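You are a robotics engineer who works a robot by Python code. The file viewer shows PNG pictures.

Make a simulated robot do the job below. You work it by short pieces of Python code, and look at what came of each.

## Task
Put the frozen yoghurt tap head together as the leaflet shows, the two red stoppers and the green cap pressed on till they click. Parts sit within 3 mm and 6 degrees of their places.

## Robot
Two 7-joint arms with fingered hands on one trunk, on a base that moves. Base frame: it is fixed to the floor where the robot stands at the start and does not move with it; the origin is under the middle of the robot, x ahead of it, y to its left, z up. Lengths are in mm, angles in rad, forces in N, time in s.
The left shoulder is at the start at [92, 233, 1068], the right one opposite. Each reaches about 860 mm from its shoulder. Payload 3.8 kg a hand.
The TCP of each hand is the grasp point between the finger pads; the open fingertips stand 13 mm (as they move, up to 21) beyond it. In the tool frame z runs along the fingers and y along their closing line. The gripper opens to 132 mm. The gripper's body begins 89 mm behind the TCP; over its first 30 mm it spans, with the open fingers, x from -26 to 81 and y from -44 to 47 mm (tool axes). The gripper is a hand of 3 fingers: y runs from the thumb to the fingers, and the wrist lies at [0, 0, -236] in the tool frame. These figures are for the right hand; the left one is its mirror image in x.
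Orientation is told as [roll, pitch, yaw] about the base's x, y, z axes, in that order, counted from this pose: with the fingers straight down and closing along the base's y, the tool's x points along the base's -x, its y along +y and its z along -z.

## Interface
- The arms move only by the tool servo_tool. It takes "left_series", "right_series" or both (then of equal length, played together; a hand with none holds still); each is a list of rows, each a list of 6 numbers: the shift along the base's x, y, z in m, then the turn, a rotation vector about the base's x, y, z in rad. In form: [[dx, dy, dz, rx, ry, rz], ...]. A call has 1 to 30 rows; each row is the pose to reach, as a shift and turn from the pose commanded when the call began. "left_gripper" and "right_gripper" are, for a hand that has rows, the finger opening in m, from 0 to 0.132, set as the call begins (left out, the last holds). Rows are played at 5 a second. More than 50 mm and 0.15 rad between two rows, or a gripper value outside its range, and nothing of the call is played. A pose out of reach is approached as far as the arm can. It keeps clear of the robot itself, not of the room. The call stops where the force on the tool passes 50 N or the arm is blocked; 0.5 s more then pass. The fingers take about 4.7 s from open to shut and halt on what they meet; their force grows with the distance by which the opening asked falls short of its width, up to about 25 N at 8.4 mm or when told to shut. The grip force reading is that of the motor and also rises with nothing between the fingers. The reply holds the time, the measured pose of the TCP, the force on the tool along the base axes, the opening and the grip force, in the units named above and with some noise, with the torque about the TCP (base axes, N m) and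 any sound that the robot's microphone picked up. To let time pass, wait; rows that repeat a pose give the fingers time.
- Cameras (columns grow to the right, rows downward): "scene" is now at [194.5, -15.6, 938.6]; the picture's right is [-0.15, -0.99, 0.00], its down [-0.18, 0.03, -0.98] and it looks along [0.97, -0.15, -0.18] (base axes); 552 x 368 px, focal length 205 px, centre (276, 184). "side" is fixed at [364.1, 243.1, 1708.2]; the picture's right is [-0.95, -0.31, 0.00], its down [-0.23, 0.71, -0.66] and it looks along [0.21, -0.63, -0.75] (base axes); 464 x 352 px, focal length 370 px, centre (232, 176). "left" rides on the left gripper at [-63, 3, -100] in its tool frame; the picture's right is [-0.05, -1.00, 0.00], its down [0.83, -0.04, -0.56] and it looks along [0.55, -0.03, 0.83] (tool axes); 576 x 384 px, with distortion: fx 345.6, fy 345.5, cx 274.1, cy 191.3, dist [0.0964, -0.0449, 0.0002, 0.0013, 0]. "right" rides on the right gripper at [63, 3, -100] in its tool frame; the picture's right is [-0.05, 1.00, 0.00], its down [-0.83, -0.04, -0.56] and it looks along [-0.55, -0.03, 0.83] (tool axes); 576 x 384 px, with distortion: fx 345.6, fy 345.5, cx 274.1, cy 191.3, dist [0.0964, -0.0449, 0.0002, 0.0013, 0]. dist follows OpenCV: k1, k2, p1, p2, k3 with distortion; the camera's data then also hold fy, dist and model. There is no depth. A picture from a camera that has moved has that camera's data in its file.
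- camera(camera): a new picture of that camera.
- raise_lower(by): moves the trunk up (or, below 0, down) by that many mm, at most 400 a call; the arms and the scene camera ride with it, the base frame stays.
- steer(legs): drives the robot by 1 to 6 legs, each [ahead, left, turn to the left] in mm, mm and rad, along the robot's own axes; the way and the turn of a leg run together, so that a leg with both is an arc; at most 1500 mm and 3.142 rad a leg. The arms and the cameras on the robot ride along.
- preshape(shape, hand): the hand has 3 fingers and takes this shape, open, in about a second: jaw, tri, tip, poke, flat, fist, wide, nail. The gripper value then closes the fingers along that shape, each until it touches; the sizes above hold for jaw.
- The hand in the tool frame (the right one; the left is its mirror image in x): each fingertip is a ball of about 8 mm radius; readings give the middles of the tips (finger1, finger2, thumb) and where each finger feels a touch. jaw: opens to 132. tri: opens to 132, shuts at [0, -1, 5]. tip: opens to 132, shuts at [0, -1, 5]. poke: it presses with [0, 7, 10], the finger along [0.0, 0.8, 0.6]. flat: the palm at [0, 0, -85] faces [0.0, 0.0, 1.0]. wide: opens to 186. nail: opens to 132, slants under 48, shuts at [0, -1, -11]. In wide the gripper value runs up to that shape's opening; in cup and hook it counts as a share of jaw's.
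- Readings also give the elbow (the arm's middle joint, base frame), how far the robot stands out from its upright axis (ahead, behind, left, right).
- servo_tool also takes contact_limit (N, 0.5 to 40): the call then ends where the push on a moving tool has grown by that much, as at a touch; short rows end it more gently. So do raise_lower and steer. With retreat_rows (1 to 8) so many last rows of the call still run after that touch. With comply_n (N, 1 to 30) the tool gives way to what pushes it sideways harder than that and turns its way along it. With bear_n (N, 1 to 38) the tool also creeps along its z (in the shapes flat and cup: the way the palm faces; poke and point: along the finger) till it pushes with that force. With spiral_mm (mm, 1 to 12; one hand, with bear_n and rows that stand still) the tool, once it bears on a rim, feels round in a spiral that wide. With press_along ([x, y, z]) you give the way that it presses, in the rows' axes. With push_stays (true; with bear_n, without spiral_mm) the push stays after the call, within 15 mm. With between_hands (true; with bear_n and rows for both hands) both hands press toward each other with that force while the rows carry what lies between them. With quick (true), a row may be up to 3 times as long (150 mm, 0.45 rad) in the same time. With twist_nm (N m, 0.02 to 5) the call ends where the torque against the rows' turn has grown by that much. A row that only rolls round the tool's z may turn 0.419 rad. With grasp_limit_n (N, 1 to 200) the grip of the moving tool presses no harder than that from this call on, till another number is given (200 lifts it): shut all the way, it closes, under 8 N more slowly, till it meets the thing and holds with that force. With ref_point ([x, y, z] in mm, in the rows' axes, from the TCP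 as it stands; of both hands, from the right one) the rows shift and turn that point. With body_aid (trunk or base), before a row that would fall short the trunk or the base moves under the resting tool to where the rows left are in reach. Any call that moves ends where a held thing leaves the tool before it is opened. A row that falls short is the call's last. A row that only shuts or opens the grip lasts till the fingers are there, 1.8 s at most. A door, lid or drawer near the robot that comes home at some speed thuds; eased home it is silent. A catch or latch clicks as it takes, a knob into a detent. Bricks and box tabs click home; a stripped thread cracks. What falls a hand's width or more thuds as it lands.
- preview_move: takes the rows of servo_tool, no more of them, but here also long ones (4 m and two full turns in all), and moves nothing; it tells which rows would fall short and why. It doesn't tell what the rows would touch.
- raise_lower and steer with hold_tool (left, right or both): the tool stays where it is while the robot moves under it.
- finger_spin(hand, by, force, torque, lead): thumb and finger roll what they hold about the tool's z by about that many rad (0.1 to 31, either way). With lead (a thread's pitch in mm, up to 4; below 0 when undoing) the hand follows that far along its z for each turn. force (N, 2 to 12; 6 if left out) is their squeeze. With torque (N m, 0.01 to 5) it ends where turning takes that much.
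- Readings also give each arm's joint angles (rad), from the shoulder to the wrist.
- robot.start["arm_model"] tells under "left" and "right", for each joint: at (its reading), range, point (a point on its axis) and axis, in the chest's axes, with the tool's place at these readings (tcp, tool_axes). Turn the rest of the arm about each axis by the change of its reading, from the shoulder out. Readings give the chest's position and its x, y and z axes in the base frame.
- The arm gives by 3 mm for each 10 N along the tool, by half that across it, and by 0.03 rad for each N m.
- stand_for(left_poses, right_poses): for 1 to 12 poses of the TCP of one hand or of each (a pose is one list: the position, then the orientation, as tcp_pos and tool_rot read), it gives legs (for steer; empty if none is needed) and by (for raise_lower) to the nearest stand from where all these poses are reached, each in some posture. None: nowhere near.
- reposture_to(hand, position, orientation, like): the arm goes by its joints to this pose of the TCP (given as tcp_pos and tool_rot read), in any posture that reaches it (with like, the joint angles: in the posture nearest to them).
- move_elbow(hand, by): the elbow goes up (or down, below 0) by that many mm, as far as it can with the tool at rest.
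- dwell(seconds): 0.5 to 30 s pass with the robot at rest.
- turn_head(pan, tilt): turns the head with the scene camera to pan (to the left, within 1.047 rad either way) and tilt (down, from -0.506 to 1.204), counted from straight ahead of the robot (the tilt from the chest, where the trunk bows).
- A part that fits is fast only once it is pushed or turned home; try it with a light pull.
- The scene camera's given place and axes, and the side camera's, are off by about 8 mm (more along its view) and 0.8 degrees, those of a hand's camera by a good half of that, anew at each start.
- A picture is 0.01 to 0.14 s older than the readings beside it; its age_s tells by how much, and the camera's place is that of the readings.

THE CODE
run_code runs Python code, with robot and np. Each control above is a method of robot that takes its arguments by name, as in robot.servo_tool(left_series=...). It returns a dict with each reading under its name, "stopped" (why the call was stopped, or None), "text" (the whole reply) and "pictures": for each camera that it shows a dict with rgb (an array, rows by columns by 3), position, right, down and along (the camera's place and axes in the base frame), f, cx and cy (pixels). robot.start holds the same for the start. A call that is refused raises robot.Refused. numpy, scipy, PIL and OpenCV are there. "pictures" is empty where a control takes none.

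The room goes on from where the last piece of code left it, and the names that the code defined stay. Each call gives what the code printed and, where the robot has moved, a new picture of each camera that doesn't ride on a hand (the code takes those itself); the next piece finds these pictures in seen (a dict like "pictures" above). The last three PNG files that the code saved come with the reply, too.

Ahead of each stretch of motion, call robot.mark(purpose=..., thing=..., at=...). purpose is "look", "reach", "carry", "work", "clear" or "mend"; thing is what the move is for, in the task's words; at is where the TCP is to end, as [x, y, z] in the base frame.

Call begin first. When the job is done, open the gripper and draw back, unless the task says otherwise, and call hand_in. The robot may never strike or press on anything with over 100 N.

Request:
begin()

```text
The code runs in /workdir/runs/start0.
time: 0.0
left_tcp_pos: [414.9, 145.3, 1089.3]
left_tool_rot: [0.001, -0.001, 0.0]
left_contact_force: [0.3, -0.9, 0.4]
left_moment: [-0.01, 0.0, 0.0]
left_grip_width: 131.7
left_grip_force: 0.1
left_shape: jaw
left_fingertips: [[-12.1, 73.3, 5.1], [11.6, 74.4, 5.2], [-0.2, -75.0, 3.4]]
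left_joint angles: [2.274, 1.147, -0.939, 1.847, -1.054, 2.011, -0.176]
left_elbow: [342.8, 399.4, 1184.3]
right_tcp_pos: [350.6, -123.2, 1062.0]
right_tool_rot: [0.001, -0.001, 0.0]
right_contact_force: [-0.1, -0.6, 0.5]
right_moment: [0.0, 0.02, 0.01]
right_grip_width: 131.9
right_grip_force: 0.1
right_shape: jaw
right_fingertips: [[11.5, 74.1, 4.9], [-11.3, 74.0, 4.9], [0.1, -75.1, 4.0]]
right_joint angles: [2.208, 1.103, -0.822, 2.086, 2.166, -1.953, 0.099]
right_elbow: [352.1, -393.8, 1171.1]
trunk travel left (down, up): [-358.0, 124.0]
robot x, y, heading: [-2.4, -3.6, -0.001]
stands out: [502.0, 280.0, 472.0, 466.0]
chest position: [45.6, 0.8, 1057.7]
chest axes: [[0.8797, 0.0, -0.4755], [0.0, 1.0, 0.0], [0.4755, 0.0, 0.8797]]
head pan, tilt: [-0.152, 0.183]
at 0 s; pictures: scene, side
```

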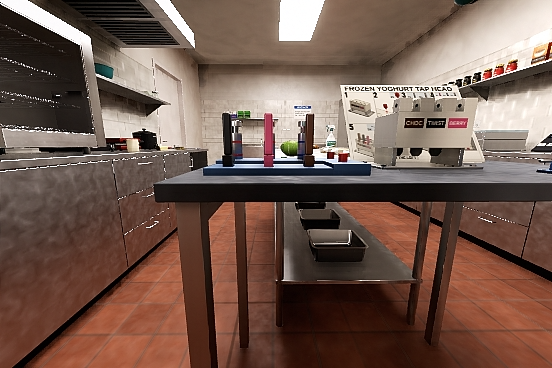

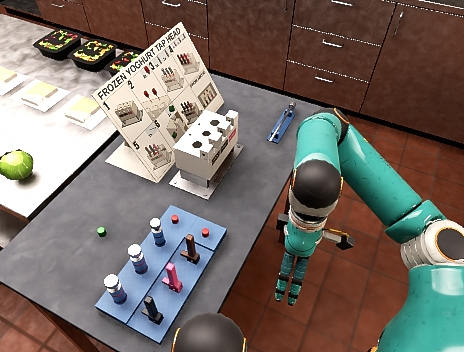

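```python
from PIL import Image
import cv2, json
print({k:(v if k not in('pictures','text') else None) for k,v in robot.start.items()})
def save(p,name,s=2,crop=None):
    a=p['rgb'] if isinstance(p,dict) else p
    if crop: a=a[crop[1]:crop[3],crop[0]:crop[2]]
    Image.fromarray(np.asarray(a,dtype=np.uint8)).resize((int(a.shape[1]*s),int(a.shape[0]*s)),Image.LANCZOS).save(name)
P=robot.start['pictures']
for k,p in P.items(): print(k,{a:b for a,b in p.items() if a!='rgb'})
save(P['side'],'side.png',3)
save(P['scene'],'scene.png',4,(190,70,552,210))
r=robot.camera(camera='left'); L0=r['pictures']['left']
r=robot.camera(camera='right'); R0=r['pictures']['right']
save(np.vstack([L0['rgb'],R0['rgb']]),'hands.png',1.5)
print({a:b for a,b in L0.items() if a!='rgb'})
```

```text
{'stopped': None, 'text': None, 'time': 0.0, 'left_tcp_pos': [414.9, 145.3, 1089.3], 'left_tool_rot': [0.001, -0.001, 0.0], 'left_contact_force': [0.3, -0.9, 0.4], 'left_moment': [-0.01, 0.0, 0.0], 'left_grip_width': 131.7, 'left_grip_force': 0.1, 'left_shape': 'jaw', 'left_fingertips': [[-12.1, 73.3, 5.1], [11.6, 74.4, 5.2], [-0.2, -75.0, 3.4]], 'left_joint angles': [2.274, 1.147, -0.939, 1.847, -1.054, 2.011, -0.176], 'left_elbow': [342.8, 399.4, 1184.3], 'right_tcp_pos': [350.6, -123.2, 1062.0], 'right_tool_rot': [0.001, -0.001, 0.0], 'right_contact_force': [-0.1, -0.6, 0.5], 'right_moment': [0.0, 0.02, 0.01], 'right_grip_width': 131.9, 'right_grip_force': 0.1, 'right_shape': 'jaw', 'right_fingertips': [[11.5, 74.1, 4.9], [-11.3, 74.0, 4.9], [0.1, -75.1, 4.0]], 'right_joint angles': [2.208, 1.103, -0.822, 2.086, 2.166, -1.953, 0.099], 'right_elbow': [352.1, -393.8, 1171.1], 'trunk travel left (down, up)': [-358.0, 124.0], 'robot x, y, heading': [-2.4, -3.6, -0.001], 'stands out': [502.0, 280.0, 472.0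, 466.0], 'chest position': [45.6, 0.8, 1057.7], 'chest axes': [[0.8797, 0.0, -0.4755], [0.0, 1.0, 0.0], [0.4755, 0.0, 0.8797]], 'head pan, tilt': [-0.152, 0.183], 'pictures': None, 'arm_model': {'left': {'at': [2.27347, 1.14616, -0.93811, 1.84638, -1.05418, 2.00992, -0.1768], 'range': [[-1.15192, 2.96706], [-0.40143, 2.56563], [-2.56563, 2.56563], [0.03491, 2.51327], [-2.86234, 2.86234], [-2.00713, 2.00713], [-3.00197, 3.00197]], 'point': [[20.0, 173.9, 0.0], [35.6, 233.0, 32.1], [84.5, 289.9, 93.1], [201.0, 400.3, 254.5], [210.1, 326.1, 320.5], [197.6, 145.8, 411.5], [223.7, 145.8, 363.1]], 'axis': [[0.0, -0.9553, -0.2955], [-0.6463, -0.2255, 0.729], [-0.5058, -0.5887, -0.6305], [0.859, -0.2771, -0.4304], [0.062, 0.891, -0.4499], [0.8661, 0.176, 0.4678], [-0.4752, 0.0001, 0.8799]], 'slides': [False, False, False, False, False, False, False], 'tcp': [309.9, 145.8, 203.5], 'tool_axes': [[-0.8799, 0.0, -0.4752], [0.0, 1.0, -0.0001], [0.4752, -0.0001, -0.8799]]}, 'right': {'at': [2.20749, 1.10322, -0.82222, 2.0848, 2.16578, -1.95372, 0.09966], 'range': [[-1.15192, 2.96706], [-0.40143, 2.56563], [-2.56563, 2.56563], [0.03491, 2.51327], [-2.86234, 2.86234], [-2.00713, 2.00713], [-3.00197, 3.00197]], 'point': [[20.0, -173.9, 0.0], [36.4, -233.3, 31.1], [90.4, -288.0, 89.8], [217.0, -393.7, 246.7], [207.1, -309.6, 299.4], [154.9, -122.9, 357.4], [181.1, -122.8, 309.0]], 'axis': [[0.0, -0.9553, 0.2955], [0.5946, -0.2376, -0.7681], [0.5583, -0.5655, 0.6071], [-0.8294, -0.3634, 0.4242], [-0.2577, 0.9227, 0.2866], [0.8753, 0.0973, 0.4737], [0.4758, 0.0011, -0.8795]], 'slides': [False, False, False, False, False, False, False], 'tcp': [267.4, -122.6, 149.5], 'tool_axes': [[-0.8795, 0.0022, -0.4758], [0.0014, 1.0, 0.002], [0.4758, 0.0011, -0.8795]]}}}
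scene {'position': array([194.5, -15.6, 938.6]), 'right': array([-0.1516, -0.9884,  0.    ]), 'down': array([-0.1807,  0.0277, -0.9832]), 'along': array([ 0.9718, -0.149 , -0.1828]), 'f': 204.6, 'cx': 276.0, 'cy': 184.0, 'age_s': 0.043}
right {'position': array([ 288.9, -119.8, 1162.1]), 'right': array([5.480e-02, 9.985e-01, 8.000e-04]), 'down': array([ 0.8299, -0.046 ,  0.5561]), 'along': array([ 0.5553, -0.0298, -0.8311]), 'f': 345.6, 'cx': 274.1, 'cy': 191.3, 'fy': 345.5, 'dist': array([ 0.0964, -0.0449,  0.0002,  0.0013,  0.    ]), 'model': 'radial', 'age_s': 0.053}
left {'position': array([ 477.6,  148.3, 1189.1]), 'right': array([ 0.0513, -0.9986, -0.0013]), 'down': array([-0.8312, -0.0434,  0.5542]), 'along': array([-0.5536, -0.0272, -0.8324]), 'f': 345.6, 'cx': 274.1, 'cy': 191.3, 'fy': 345.5, 'dist': array([ 0.0964, -0.0449,  0.0002,  0.0013,  0.    ]), 'model': 'radial', 'age_s': 0.05}
side {'position': array([ 364.1,  243.1, 1708.2]), 'right': array([-0.9503, -0.3113,  0.    ]), 'down': array([-0.2338,  0.7137, -0.6602]), 'along': array([ 0.2056, -0.6274, -0.7511]), 'f': 370.2, 'cx': 232.0, 'cy': 176.0, 'age_s': 0.024}
{'position': array([ 477.6,  148.3, 1189.1]), 'right': array([ 0.0513, -0.9986, -0.0013]), 'down': array([-0.8312, -0.0434,  0.5542]), 'along': array([-0.5536, -0.0272, -0.8324]), 'f': 345.6, 'cx': 274.1, 'cy': 191.3, 'fy': 345.5, 'dist': array([ 0.0964, -0.0449,  0.0002,  0.0013,  0.    ]), 'model': 'radial', 'age_s': 0.05}
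at 0 s; pictures: side.png, scene.png, hands.png
```

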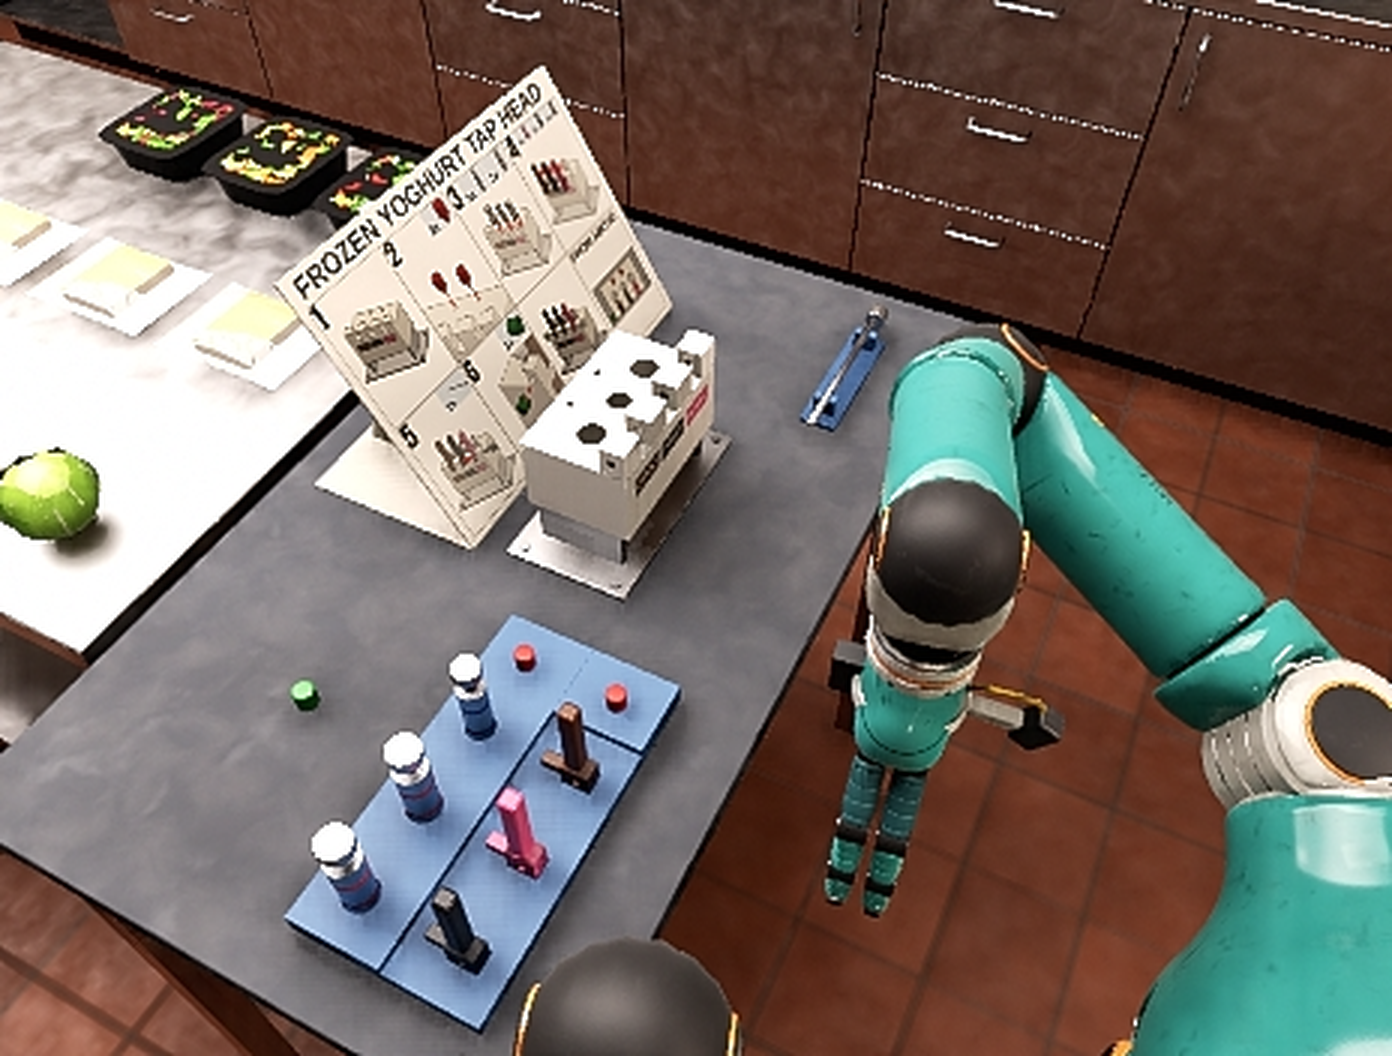

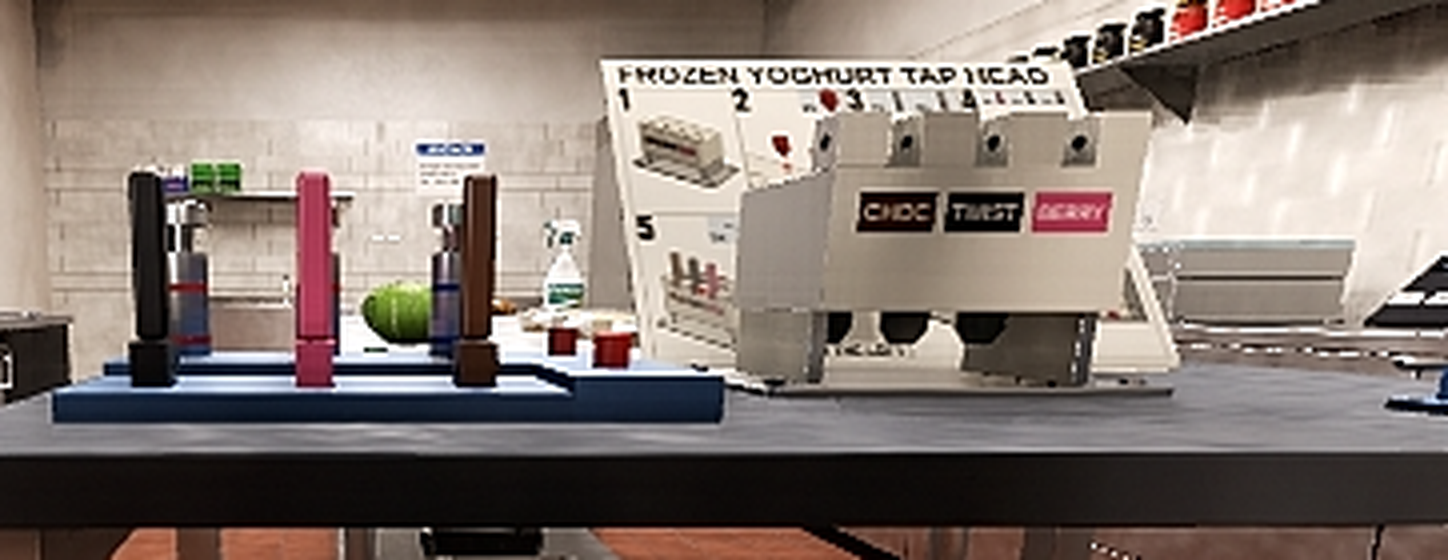

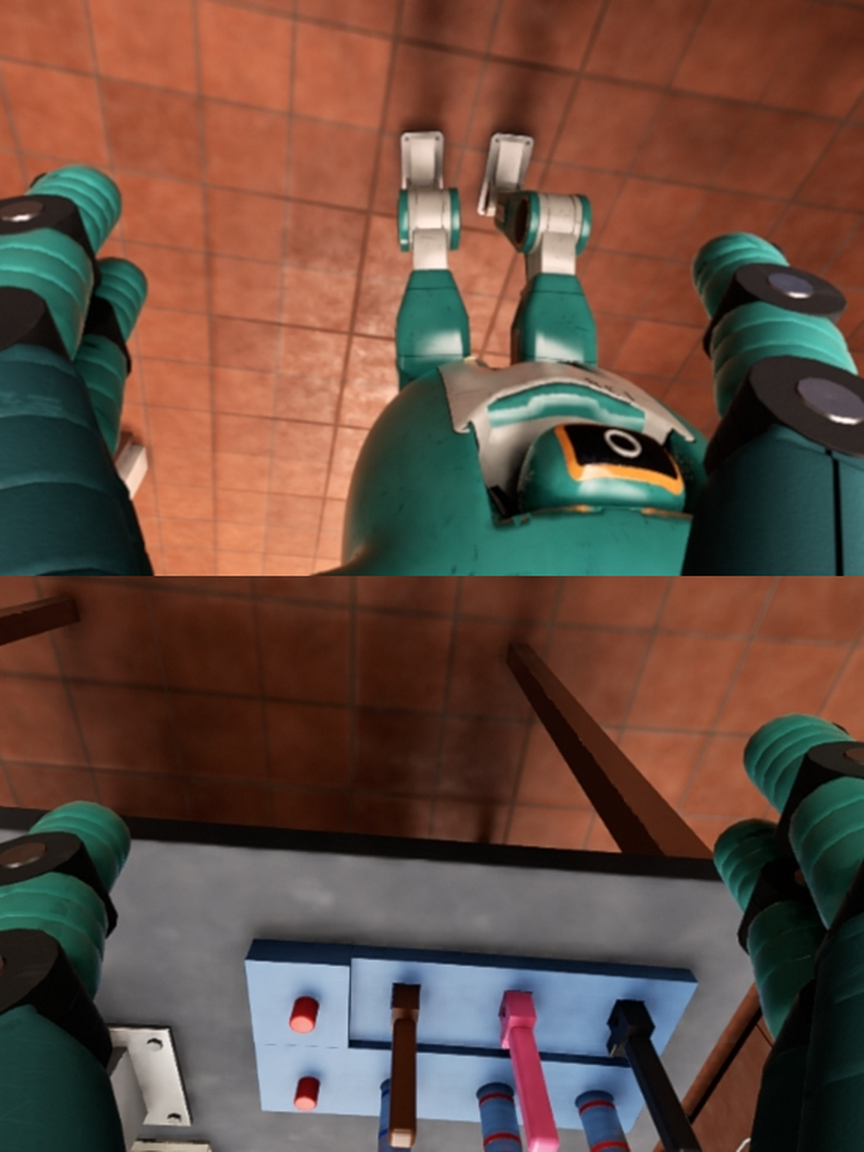

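```python
from scipy.spatial.transform import Rotation as Rot
def ray(p,u,v):
    if 'dist' in p and p.get('dist') is not None:
        K=np.array([[p['f'],0,p['cx']],[0,p.get('fy',p['f']),p['cy']],[0,0,1]])
        x,y=cv2.undistortPoints(np.array([[[u,v]]],float),K,np.array(p['dist'],float))[0,0]
    else:
        x=(u-p['cx'])/p['f']; y=(v-p['cy'])/p['f']
    d=np.array(p['along'])+x*np.array(p['right'])+y*np.array(p['down'])
    return np.array(p['position'],float),d/np.linalg.norm(d)
def atz(p,u,v,z):
    o,d=ray(p,u,v); return o+d*(z-o[2])/d[2]
def tri(*obs):
    A=np.zeros((3,3));b=np.zeros(3);rs=[]
    for p,u,v in obs:
        o,d=ray(p,u,v);M=np.eye(3)-np.outer(d,d);A+=M;b+=M@o;rs.append((o,M))
    x=np.linalg.solve(A,b)
    return x.round(1),[round(float(np.linalg.norm(M@(x-o))),1) for o,M in rs]
def proj(p,X):
    X=np.atleast_2d(np.array(X,float))-np.array(p['position'])
    c=np.stack([X@np.array(p['right']),X@np.array(p['down']),X@np.array(p['along'])],1)
    x=c[:,0]/c[:,2];y=c[:,1]/c[:,2]
    if p.get('dist') is not None:
        k1,k2,p1,p2,k3=p['dist'];r2=x*x+y*y;f=1+k1*r2+k2*r2*r2+k3*r2**3
        x,y=x*f+2*p1*x*y+p2*(r2+2*x*x),y*f+p1*(r2+2*y*y)+2*p2*x*y
    return np.stack([p['cx']+p['f']*x,p['cy']+p.get('fy',p['f'])*y],1)
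S0=P['scene'];D0=P['side']
sc=lambda u,v:(S0,190+u/4,70+v/4); sd=lambda u,v:(D0,u/3,v/3); rr=lambda u,v:(R0,u/1.5,v/1.5-384)
print('pink top',tri(sc(315,175),sd(511,797),rr(541,1143)))
print('brown top',tri(sc(480,177),sd(570,711),rr(402,1138)))
print('black top',tri(sc(145,175),sd(444,897)))
print('red near',tri(sc(612,334),sd(616,691),rr(302,1024)))
print('red far',tri(sc(563,328),sd(525,652),rr(305,1101)))
print('tray corner near right top',tri(sc(724,377),sd(680,689),rr(246,960)))
print('tray corner near left top',tri(sc(53,396),sd(481,1028),rr(697,981)))
print('base plate near left',tri(sc(768,392),sd(624,597),rr(170,1027)))
print('base plate near right',tri(sc(1172,390),sd(732,437)))
print('body top near right',tri(sc(1151,113),sd(715,337)))
print('leaflet TL',tri(sc(601,60),sd(275,282)))
print('leaflet TR',tri(sc(1067,62),sd(543,66)))
print('piston blue top',tri(sc(447,205),sd(465,665)))
print('piston left top',tri(sc(186,203),sd(334,840)))
save(D0,'a.png',7,(85,15,255,205))
```

```text
pink top (array([600.5, -64.9, 998.9]), [1.1, 5.4, 4.8])
brown top (array([ 589.9, -143.7,  998.7]), [1.5, 4.2, 3.0])
black top (array([ 614.2,   13.4, 1000.3]), [3.3, 3.3])
red near (array([ 584.2, -214.2,  923.1]), [2.6, 5.1, 4.5])
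red far (array([ 672.4, -226.4,  923.6]), [2.5, 5.1, 4.2])
tray corner near right top (array([ 538.4, -246.5,  904.6]), [2.2, 3.1, 3.7])
tray corner near left top (array([578.8,  58.9, 899.4]), [1.8, 6.8, 6.7])
base plate near left (array([ 624.4, -333.2,  887.2]), [2.9, 5.8, 5.6])
base plate near right (array([ 593.6, -571.6,  889.7]), [2.8, 2.8])
body top near right (array([ 604.9, -539.4, 1045.2]), [3.3, 3.3])
leaflet TL (array([ 930.5, -363.7, 1153.8]), [4.1, 4.1])
leaflet TR (array([ 870.8, -778.3, 1153.4]), [3.9, 3.9])
piston blue top (array([ 684. , -156.8,  998.1]), [4.5, 4.5])
piston left top (array([704.9,  -1.5, 997.8]), [2.1, 2.1])
at 0 s; pictures: a.png
```

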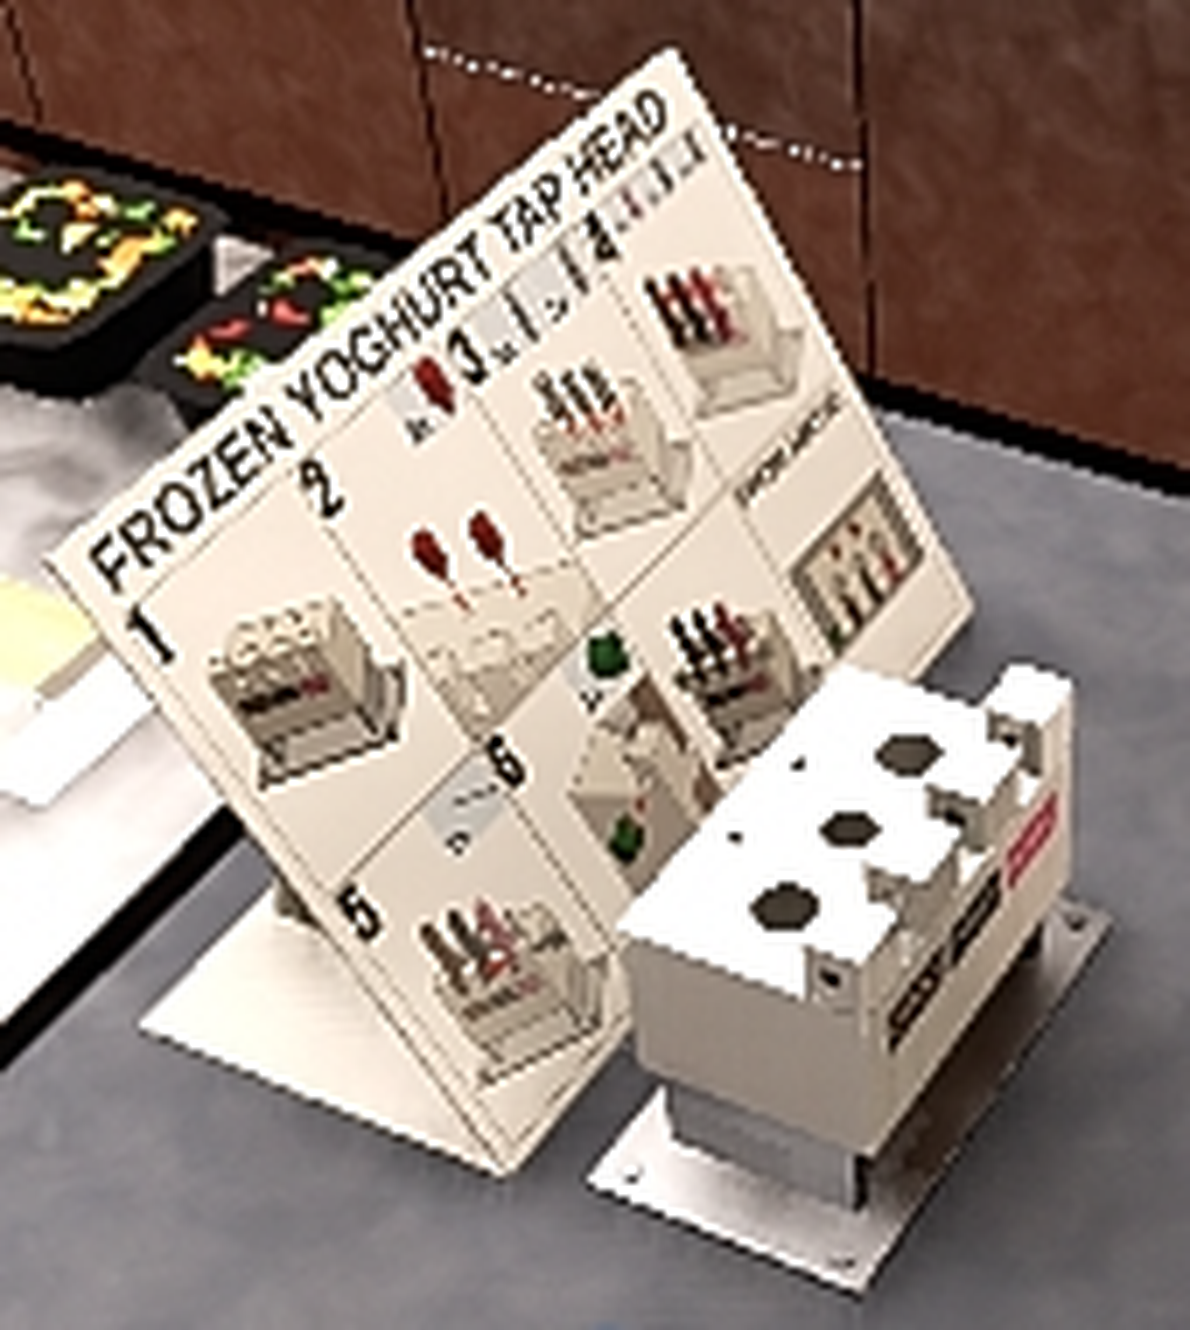

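```python
print('cap',atz(D0,304/3,692/3,900))
print('pin head',atz(D0,876/3,318/3,910),'pin tip',atz(D0,810/3,422/3,910))
print('table front edge',atz(D0,660/3,930/3,885),atz(D0,868/3,540/3,885), atz(R0,130/1.5,838/1.5-384,885),atz(R0,715/1.5,880/1.5-384,885))
print('table right edge',atz(D0,640/3,221/3,885),atz(D0,950/3,323/3,885))
for u,v in [(785,907),(850,829),(910,755),(735,836),(798,764)]:
    print('hole',atz(D0,85+u/7,15+v/7,1012))
AM=robot.start['arm_model']
def fk(hand,q,chest):
    m=AM[hand];R=np.eye(3);t=np.zeros(3);pts=[];axs=[]
    for i in range(7):
        p=R@np.array(m['point'][i])+t;a=R@np.array(m['axis'][i]);a/=np.linalg.norm(a)
        pts.append(p);axs.append(a)
        Q=Rot.from_rotvec(a*(q[i]-m['at'][i])).as_matrix()
        R=Q@R;t=Q@(t-p)+p
    tcp=R@np.array(m['tcp'])+t;T=R@np.array(m['tool_axes']).T
    cp,ca=chest;C=np.array(ca).T
    return C@tcp+cp,C@T,[C@p+cp for p in pts],[C@a for a in axs]
ch=(np.array(robot.start['chest position']),np.array(robot.start['chest axes']))
for h in('left','right'):
    o=fk(h,robot.start[h+'_joint angles'],ch);print(o[0],o[1].round(2),np.array(o[2]).round(0))
y=-0.13
print(robot.stand_for(left_poses=[[584,-214,920,0,0,y],[705,0,990,0,0,y],[810,-140,895,0,0,y],[690,-480,1130,0,0,y]],right_poses=[[500,-760,905,0,0,y],[620,-560,1030,0,0,y],[600,-800,1030,0,0,y]]))
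print(robot.stand_for(right_poses=[[584,-214,920,0,0,y],[705,0,990,0,0,y],[690,-480,1130,0,0,y],[500,-760,905,0,0,y],[620,-560,1030,0,0,y],[600,-800,1030,0,0,y]]))
```

```text
cap [ 846.48770572 -149.41595487  900.        ]
pin head [ 486.18709827 -792.85336166  910.        ] pin tip [ 515.33160484 -600.78700232  910.        ]
table front edge [490.29518487 -55.37091674 885.        ] [ 424.7892229  -482.02655848  885.        ] [ 446.2560265  -299.96180846  885.        ] [497.87008783  63.44750683 885.        ]
table right edge [ 824.69859741 -928.12184296  885.        ] [ 405.2018402 -843.1855331  885.       ]
hole [ 679.54706494 -416.66752226 1012.        ]
hole [ 671.50915999 -466.28791479 1012.        ]
hole [ 664.08184488 -515.92884321 1012.        ]
hole [ 713.42020567 -448.22917814 1012.        ]
hole [ 705.59453372 -496.44422631 1012.        ]
[ 414.8685575   147.13505758 1089.31785696] [[-1. -0. -0.]
 [-0.  1.  0.]
 [ 0.  0. -1.]] [[  63.  175. 1048.]
 [  92.  234. 1069.]
 [ 164.  291. 1099.]
 [ 343.  401. 1186.]
 [ 383.  327. 1240.]
 [ 415.  147. 1326.]
 [ 415.  147. 1271.]]
[ 351.60934827 -121.59857185 1062.07205791] [[-1.  0.  0.]
 [ 0.  1.  0.]
 [-0.  0. -1.]] [[  63. -173. 1048.]
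 [  92. -232. 1068.]
 [ 168. -287. 1094.]
 [ 354. -393. 1172.]
 [ 370. -309. 1223.]
 [ 351. -122. 1298.]
 [ 351. -122. 1243.]]
{'stopped': None, 'text': 'legs: [[225.0, -450.0, 0.0], [0.0, 0.0, -0.262]]\nby: 0.0', 'legs': [[225.0, -450.0, 0.0], [0.0, 0.0, -0.262]], 'by': 0.0, 'pictures': {}}
{'stopped': None, 'text': 'legs: [[300.0, -150.0, 0.0]]\nby: 100.0', 'legs': [[300.0, -150.0, 0.0]], 'by': 100.0, 'pictures': {}}
at 0 s; pictures: scene, side
```

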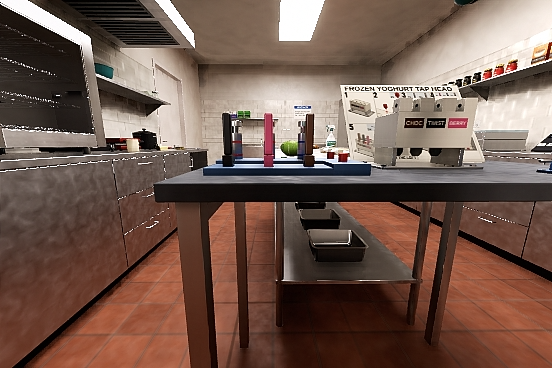

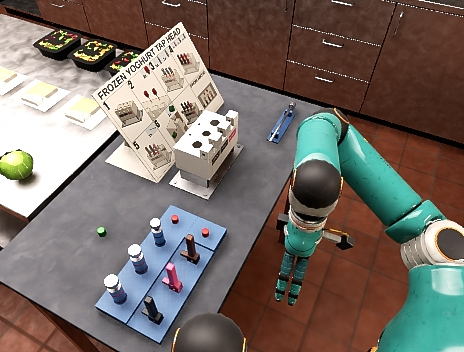

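```python
robot.mark(purpose='reach',thing='tap head parts on the table',at=[415,145,1209])
r=robot.raise_lower(by=120)
print(r['text'])
print('leaf bottom',atz(D0,472/3,548/3,888),atz(D0,671/3,306/3,888))
```

```text
time: 2.1
left_tcp_pos: [417.2, 145.1, 1206.1]
left_tool_rot: [0.0, 0.006, -0.001]
left_contact_force: [0.3, 0.4, 0.1]
left_moment: [0.02, 0.01, 0.01]
left_grip_width: 131.7
left_grip_force: 0.0
left_shape: jaw
left_fingertips: [[-12.1, 73.3, 5.1], [11.6, 74.4, 5.2], [-0.2, -75.0, 3.4]]
left_joint angles: [1.871, 0.983, -0.942, 1.644, -1.199, 2.007, -0.365]
left_elbow: [297.4, 384.4, 1307.3]
right_tcp_pos: [354.0, -123.2, 1179.7]
right_tool_rot: [0.001, 0.003, -0.001]
right_contact_force: [-0.8, 0.3, 0.9]
right_moment: [0.02, -0.01, 0.02]
right_grip_width: 131.9
right_grip_force: 0.0
right_shape: jaw
right_fingertips: [[11.5, 74.1, 4.9], [-11.3, 74.0, 4.9], [0.1, -75.1, 4.0]]
right_joint angles: [1.759, 0.946, -0.789, 1.913, 1.993, -2.007, -0.075]
right_elbow: [302.4, -383.6, 1278.5]
trunk travel left (down, up): [-478.0, 4.0]
robot x, y, heading: [-2.3, -3.6, -0.001]
stands out: [504.0, 280.0, 457.0, 456.0]
chest position: [-12.4, -1.1, 1180.2]
chest axes: [[0.9895, 0.0, -0.1444], [0.0, 1.0, 0.0], [0.1444, 0.0, 0.9895]]
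head pan, tilt: [-0.152, 0.183]
leaf bottom [ 786.63085876 -350.03298407  888.        ] [ 726.72150183 -767.76476118  888.        ]
at 2 s; pictures: scene, side
```

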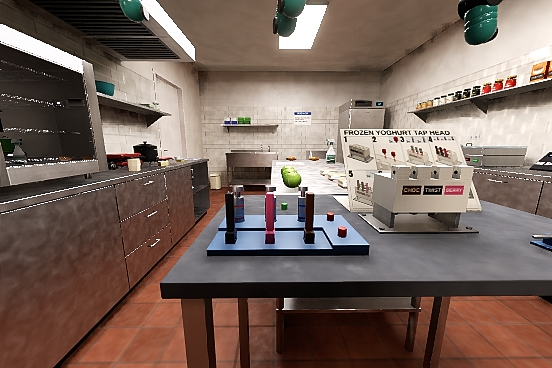

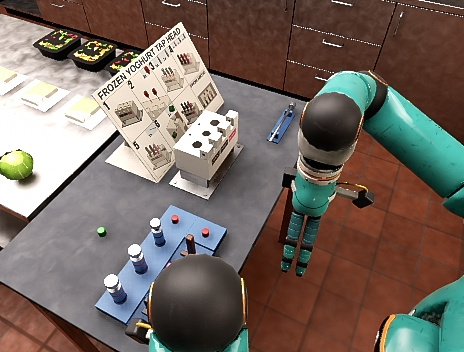

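```python
S1=seen['scene'];D1=seen['side']
print({a:b for a,b in S1.items() if a!='rgb'})
L1=robot.camera(camera='left')['pictures']['left']
R1=robot.camera(camera='right')['pictures']['right']
save(L1,'a.png',2);save(R1,'b.png',2.5);save(S1,'c.png',4,(190,110,552,270))
```

```text
{'position': array([ 211.6,  -15.6, 1091.7]), 'right': array([-1.516e-01, -9.884e-01,  2.000e-04]), 'down': array([-0.1819,  0.0277, -0.9829]), 'along': array([ 0.9716, -0.149 , -0.184 ]), 'f': 204.6, 'cx': 276.0, 'cy': 184.0, 'age_s': 0.038}
at 2 s; pictures: a.png, b.png, c.png
```

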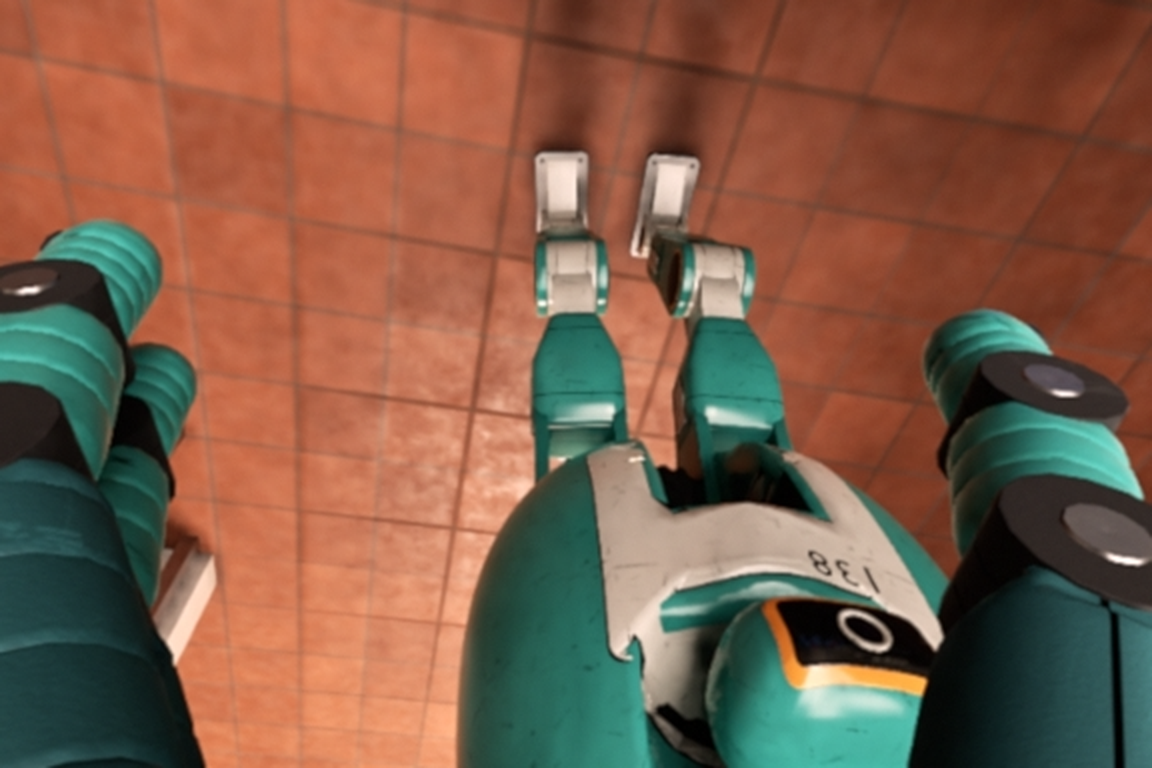

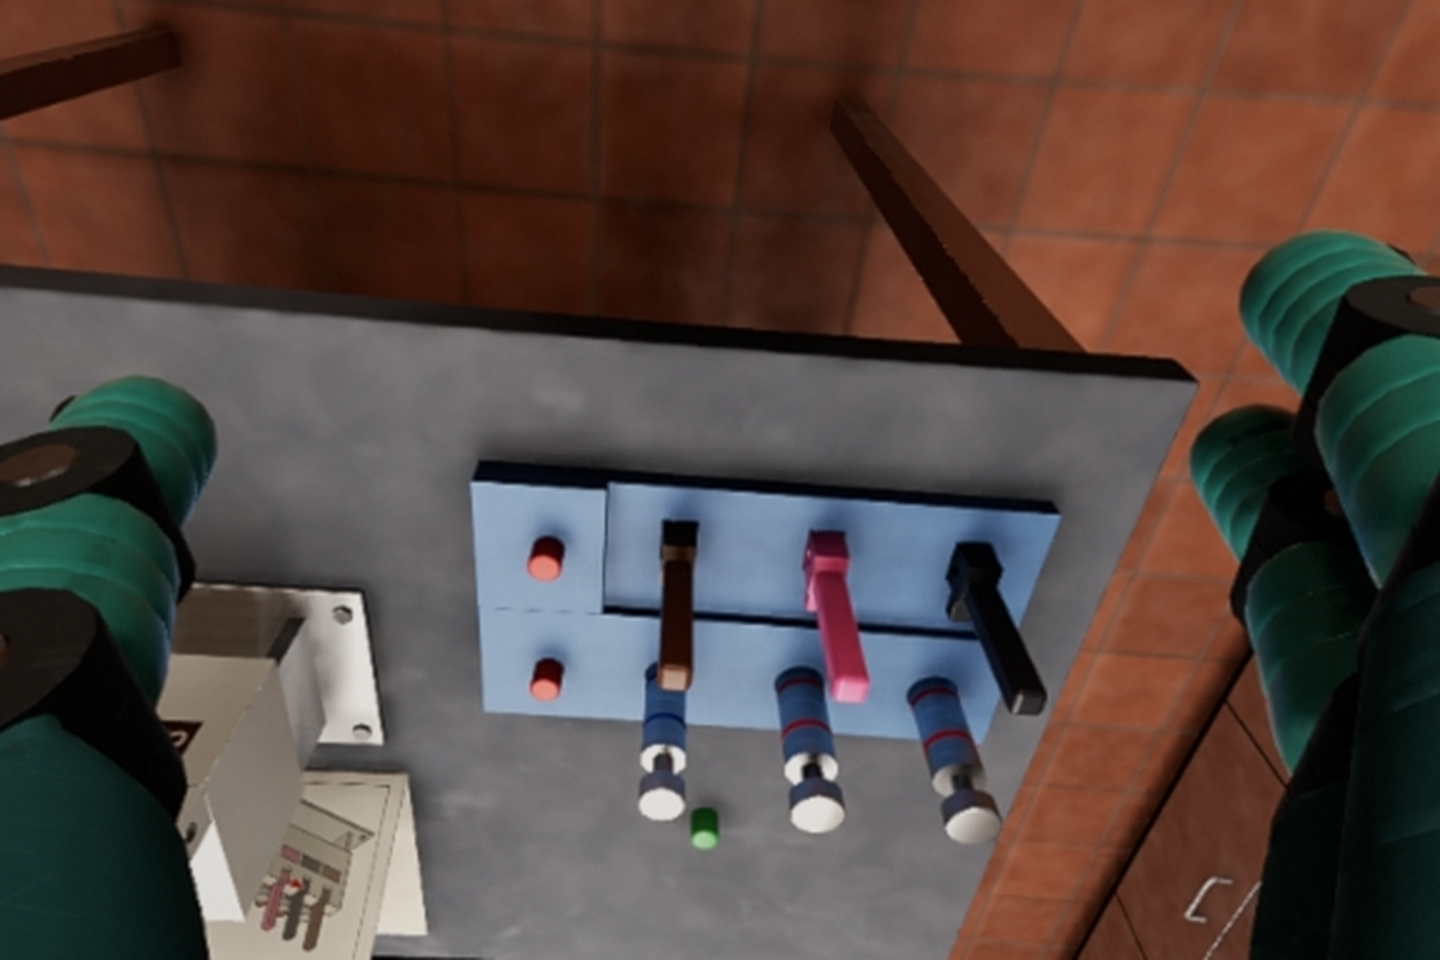

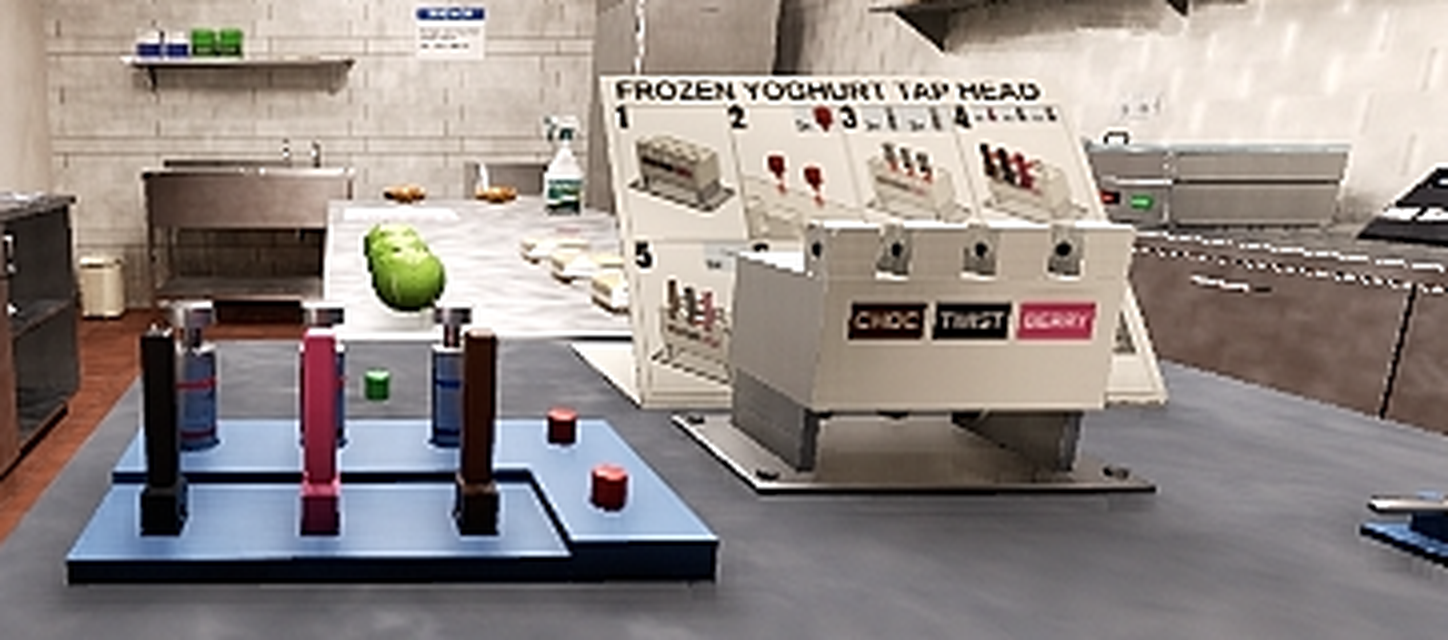

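```python
from scipy.optimize import least_squares
TH=-0.15
def Rz(a): return Rot.from_euler('z',a).as_matrix()
R00=np.diag([-1.,1,-1])
def rpy2R(rpy): return Rot.from_euler('xyz',rpy).as_matrix()@R00
def R2rpy(R): return Rot.from_matrix(R@R00.T).as_euler('xyz')
def W(u,v,z): return Rz(TH)@np.array([u,v,z],float)
def U(X): return (Rz(-TH)@np.array(X,float).T).T
def ik(hand,pos,R,chest,q0,wreg=0.02):
    rg=np.array(AM[hand]['range'])
    def f(q):
        p,T,_,_=fk(hand,q,chest)
        return np.r_[(p-pos)/10,Rot.from_matrix(T@R.T).as_rotvec()*20,wreg*(q-q0)]
    s=least_squares(f,np.clip(q0,rg[:,0]+.02,rg[:,1]-.02),bounds=(rg[:,0]+.01,rg[:,1]-.01),max_nfev=60)
    p,T,pts,_=fk(hand,s.x,chest)
    return s.x,np.linalg.norm(p-pos),np.linalg.norm(Rot.from_matrix(T@R.T).as_rotvec()),pts
cp=np.array(r['chest position'])-np.array([-2.3,-3.6,0]);ca=np.array(r['chest axes'])
qL=np.array(r['left_joint angles']);qR=np.array(r['right_joint angles'])
for u0,v0 in[(270,-330),(290,-350)]:
    chest=(Rz(TH)@cp+W(u0,v0,0),ca@Rz(TH).T)
    print('stand',u0,v0)
    for yaw in(0,1.57,-1.57):
        q=qL.copy()
        for nm,p in[('st1',(609,-124,915)),('st2',(698,-123,915)),('hole',(771,-386,1070)),('pist',(697,104,990)),('above',(733,-411,1130)),('hand',(605,104,980)),('hin',(690,-411,1100)),('cap',(859,-21,895))]:
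            q,e,er,pts=ik('left',W(*p),rpy2R([0,0,TH+yaw]),chest,q)
            print(' L',yaw,nm,q.round(2),round(e,1),round(er,3))
    q=qR.copy()
    for nm,p in[('pin',(599,-690,905)),('pre',(695,-650,1030)),('in',(695,-470,1030))]:
        q,e,er,pts=ik('right',W(*p),rpy2R([0,0,TH+1.57]),chest,q)
        print(' R',nm,q.round(2),round(e,1),round(er,3))
```

```text
stand 270 -330
 L 0 st1 [ 1.25  1.22 -1.13  2.28 -1.67  1.51 -0.24] 0.0 0.0
 L 0 st2 [ 1.31  1.1  -1.14  1.94 -1.65  1.52 -0.46] 0.0 0.0
 L 0 hole [ 1.85  0.34 -1.12  1.07 -1.53  1.77 -0.44] 0.0 0.0
 L 0 pist [ 1.37  1.63 -1.24  1.76 -1.38  1.46 -1.12] 0.0 0.0
 L 0 above [ 2.06  0.37 -1.28  1.1  -1.26  1.72 -0.37] 0.0 0.0
 L 0 hand [ 1.66  1.9  -1.65  2.1  -1.37  1.31 -1.07] 0.0 0.0
 L 0 hin [ 2.17  0.45 -1.52  1.36 -1.07  1.49 -0.26] 0.0 0.0
 L 0 cap [ 1.63  0.94 -1.71  1.07 -1.26  1.25 -1.17] 0.0 0.0
 L 1.57 st1 [ 1.19  1.2  -1.07  2.28 -1.68  1.55  1.33] 0.0 0.0
 L 1.57 st2 [ 1.26  1.09 -1.08  1.94 -1.67  1.56  1.1 ] 0.0 0.0
 L 1.57 hole [ 1.83  0.33 -1.08  1.07 -1.57  1.8   1.13] 0.0 0.0
 L 1.57 pist [ 1.32  1.62 -1.17  1.76 -1.39  1.48  0.45] 0.0 0.0
 L 1.57 above [ 2.05  0.36 -1.24  1.1  -1.29  1.74  1.21] 0.0 0.0
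 L 1.57 hand [ 1.64  1.9  -1.62  2.1  -1.37  1.31  0.5 ] 0.0 0.0
 L 1.57 hin [ 2.16  0.45 -1.5   1.36 -1.08  1.5   1.32] 0.0 0.0
 L 1.57 cap [ 1.62  0.94 -1.69  1.07 -1.27  1.26  0.41] 0.0 0.0
 L -1.57 st1 [ 1.29  1.23 -1.18  2.29 -1.66  1.47 -1.8 ] 0.0 0.0
 L -1.57 st2 [ 1.34  1.11 -1.19  1.94 -1.63  1.49 -2.03] 0.0 0.0
 L -1.57 hole [ 1.86  0.35 -1.15  1.07 -1.5   1.75 -2.01] 0.0 0.0
 L -1.57 pist [ 1.41  1.63 -1.28  1.76 -1.37  1.45 -2.69] 0.0 0.0
 L -1.57 above [ 2.08  0.37 -1.31  1.1  -1.24  1.71 -1.94] 0.0 0.0
 L -1.57 hand [ 1.68  1.9  -1.67  2.1  -1.37  1.31 -2.64] 0.0 0.0
 L -1.57 hin [ 2.18  0.45 -1.53  1.36 -1.06  1.48 -1.83] 0.0 0.0
 L -1.57 cap [ 1.64  0.93 -1.72  1.07 -1.25  1.25 -2.74] 0.0 0.0
 R pin [ 0.87  1.67 -0.92  2.22  1.55 -1.3  -2.33] 0.0 0.0
 R pre [ 1.27  1.4  -0.85  1.9   1.7  -1.72 -2.34] 0.0 0.0
 R in [ 1.49  0.96 -0.97  1.89  1.65 -1.78 -1.89] 0.0 0.0
stand 290 -350
 L 0 st1 [ 1.22  1.31 -1.13  2.36 -1.67  1.47 -0.25] 0.0 0.0
 L 0 st2 [ 1.28  1.19 -1.14  2.03 -1.64  1.5  -0.46] 0.0 0.0
 L 0 hole [ 1.82  0.44 -1.13  1.26 -1.49  1.76 -0.35] 0.0 0.0
 L 0 pist [ 1.39  1.71 -1.3   1.8  -1.36  1.42 -1.17] 0.0 0.0
 L 0 above [ 2.1   0.48 -1.37  1.28 -1.16  1.65 -0.31] 0.0 0.0
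 L 0 hand [ 1.74  1.98 -1.74  2.12 -1.38  1.31 -1.14] 0.0 0.0
 L 0 hin [ 2.22  0.54 -1.57  1.51 -1.02  1.42 -0.22] 0.0 0.0
 L 0 cap [ 1.66  1.02 -1.79  1.19 -1.23  1.2  -1.16] 0.0 0.0
 L 1.57 st1 [ 1.17  1.3  -1.07  2.36 -1.68  1.5   1.32] 0.0 0.0
 L 1.57 st2 [ 1.24  1.17 -1.09  2.02 -1.66  1.53  1.11] 0.0 0.0
 L 1.57 hole [ 1.8   0.43 -1.09  1.26 -1.52  1.79  1.22] 0.0 0.0
 L 1.57 pist [ 1.35  1.71 -1.25  1.79 -1.36  1.43  0.4 ] 0.0 0.0
 L 1.57 above [ 2.14  0.48 -1.43  1.28 -1.11  1.61  1.24] 0.0 0.0
 L 1.57 hand [ 1.78  1.98 -1.79  2.12 -1.38  1.32  0.43] 0.0 0.0
 L 1.57 hin [ 2.23  0.54 -1.59  1.51 -1.    1.41  1.35] 0.0 0.0
 L 1.57 cap [ 1.68  1.02 -1.81  1.19 -1.21  1.19  0.41] 0.0 0.0
 L -1.57 st1 [ 1.25  1.32 -1.17  2.36 -1.66  1.45 -1.82] 0.0 0.0
 L -1.57 st2 [ 1.31  1.2  -1.18  2.03 -1.63  1.47 -2.03] 0.0 0.0
 L -1.57 hole [ 1.84  0.44 -1.15  1.26 -1.47  1.75 -1.92] 0.0 0.0
 L -1.57 pist [ 1.42  1.71 -1.33  1.8  -1.35  1.42 -2.74] 0.0 0.0
 L -1.57 above [ 2.09  0.47 -1.35  1.28 -1.18  1.66 -1.87] 0.0 0.0
 L -1.57 hand [ 1.72  1.98 -1.73  2.12 -1.38  1.31 -2.71] 0.0 0.0
 L -1.57 hin [ 2.21  0.54 -1.56  1.51 -1.02  1.43 -1.78] 0.0 0.0
 L -1.57 cap [ 1.66  1.02 -1.78  1.19 -1.23  1.2  -2.72] 0.0 0.0
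 R pin [ 0.89  1.68 -0.94  2.32  1.52 -1.29 -2.23] 0.0 0.0
 R pre [ 1.3   1.42 -0.88  1.99  1.73 -1.7  -2.25] 0.0 0.0
 R in [ 1.53  0.94 -1.01  1.95  1.68 -1.76 -1.79] 0.0 0.0
at 2 s; pictures: none, as the robot has not moved
```

```python
tgt=W(275,-345,0);d=tgt-np.array([-2.3,-3.6,0]);leg=Rz(0.075)@d
robot.mark(purpose='reach',thing='tap head parts on the table',at=W(692,-197,1206).round().tolist())
r=robot.steer(legs=[[float(leg[0]),float(leg[1]),-0.149]])
print(r['text'])
L2=robot.camera(camera='left')['pictures']['left']
R2=robot.camera(camera='right')['pictures']['right']
S2=robot.camera(camera='scene')['pictures']['scene']
save(L2,'a.png',2.5);save(R2['rgb'][::-1,::-1],'b.png',2.5);save(S2,'c.png',5,(190,100,470,300))
```

```text
time: 6.1
left_tcp_pos: [650.4, -293.3, 1208.8]
left_tool_rot: [0.0, 0.0, -0.148]
left_contact_force: [-0.6, -0.3, 0.5]
left_moment: [0.0, 0.0, -0.02]
left_grip_width: 131.7
left_grip_force: 0.0
left_shape: jaw
left_fingertips: [[-12.1, 73.3, 5.1], [11.6, 74.4, 5.2], [-0.2, -75.0, 3.4]]
left_joint angles: [1.873, 0.984, -0.942, 1.646, -1.199, 2.007, -0.363]
left_elbow: [567.6, -38.3, 1308.7]
right_tcp_pos: [549.9, -550.6, 1182.4]
right_tool_rot: [0.001, -0.002, -0.146]
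right_contact_force: [-0.1, 0.4, -0.3]
right_moment: [0.03, -0.04, 0.01]
right_grip_width: 131.9
right_grip_force: 0.0
right_shape: jaw
right_fingertips: [[11.5, 74.1, 4.9], [-11.3, 74.0, 4.9], [0.1, -75.1, 4.0]]
right_joint angles: [1.761, 0.949, -0.789, 1.915, 1.993, -2.007, -0.073]
right_elbow: [462.9, -802.9, 1281.6]
trunk travel left (down, up): [-477.0, 4.0]
robot x, y, heading: [220.6, -379.2, -0.146]
stands out: [502.0, 280.0, 456.0, 457.0]
chest position: [205.8, -377.2, 1180.6]
chest axes: [[0.9793, -0.1437, -0.1428], [0.1452, 0.9894, 0.0004], [0.1413, -0.0211, 0.9897]]
head pan, tilt: [-0.152, 0.183]
at 6 s; pictures: scene, side, a.png, b.png, c.png
```

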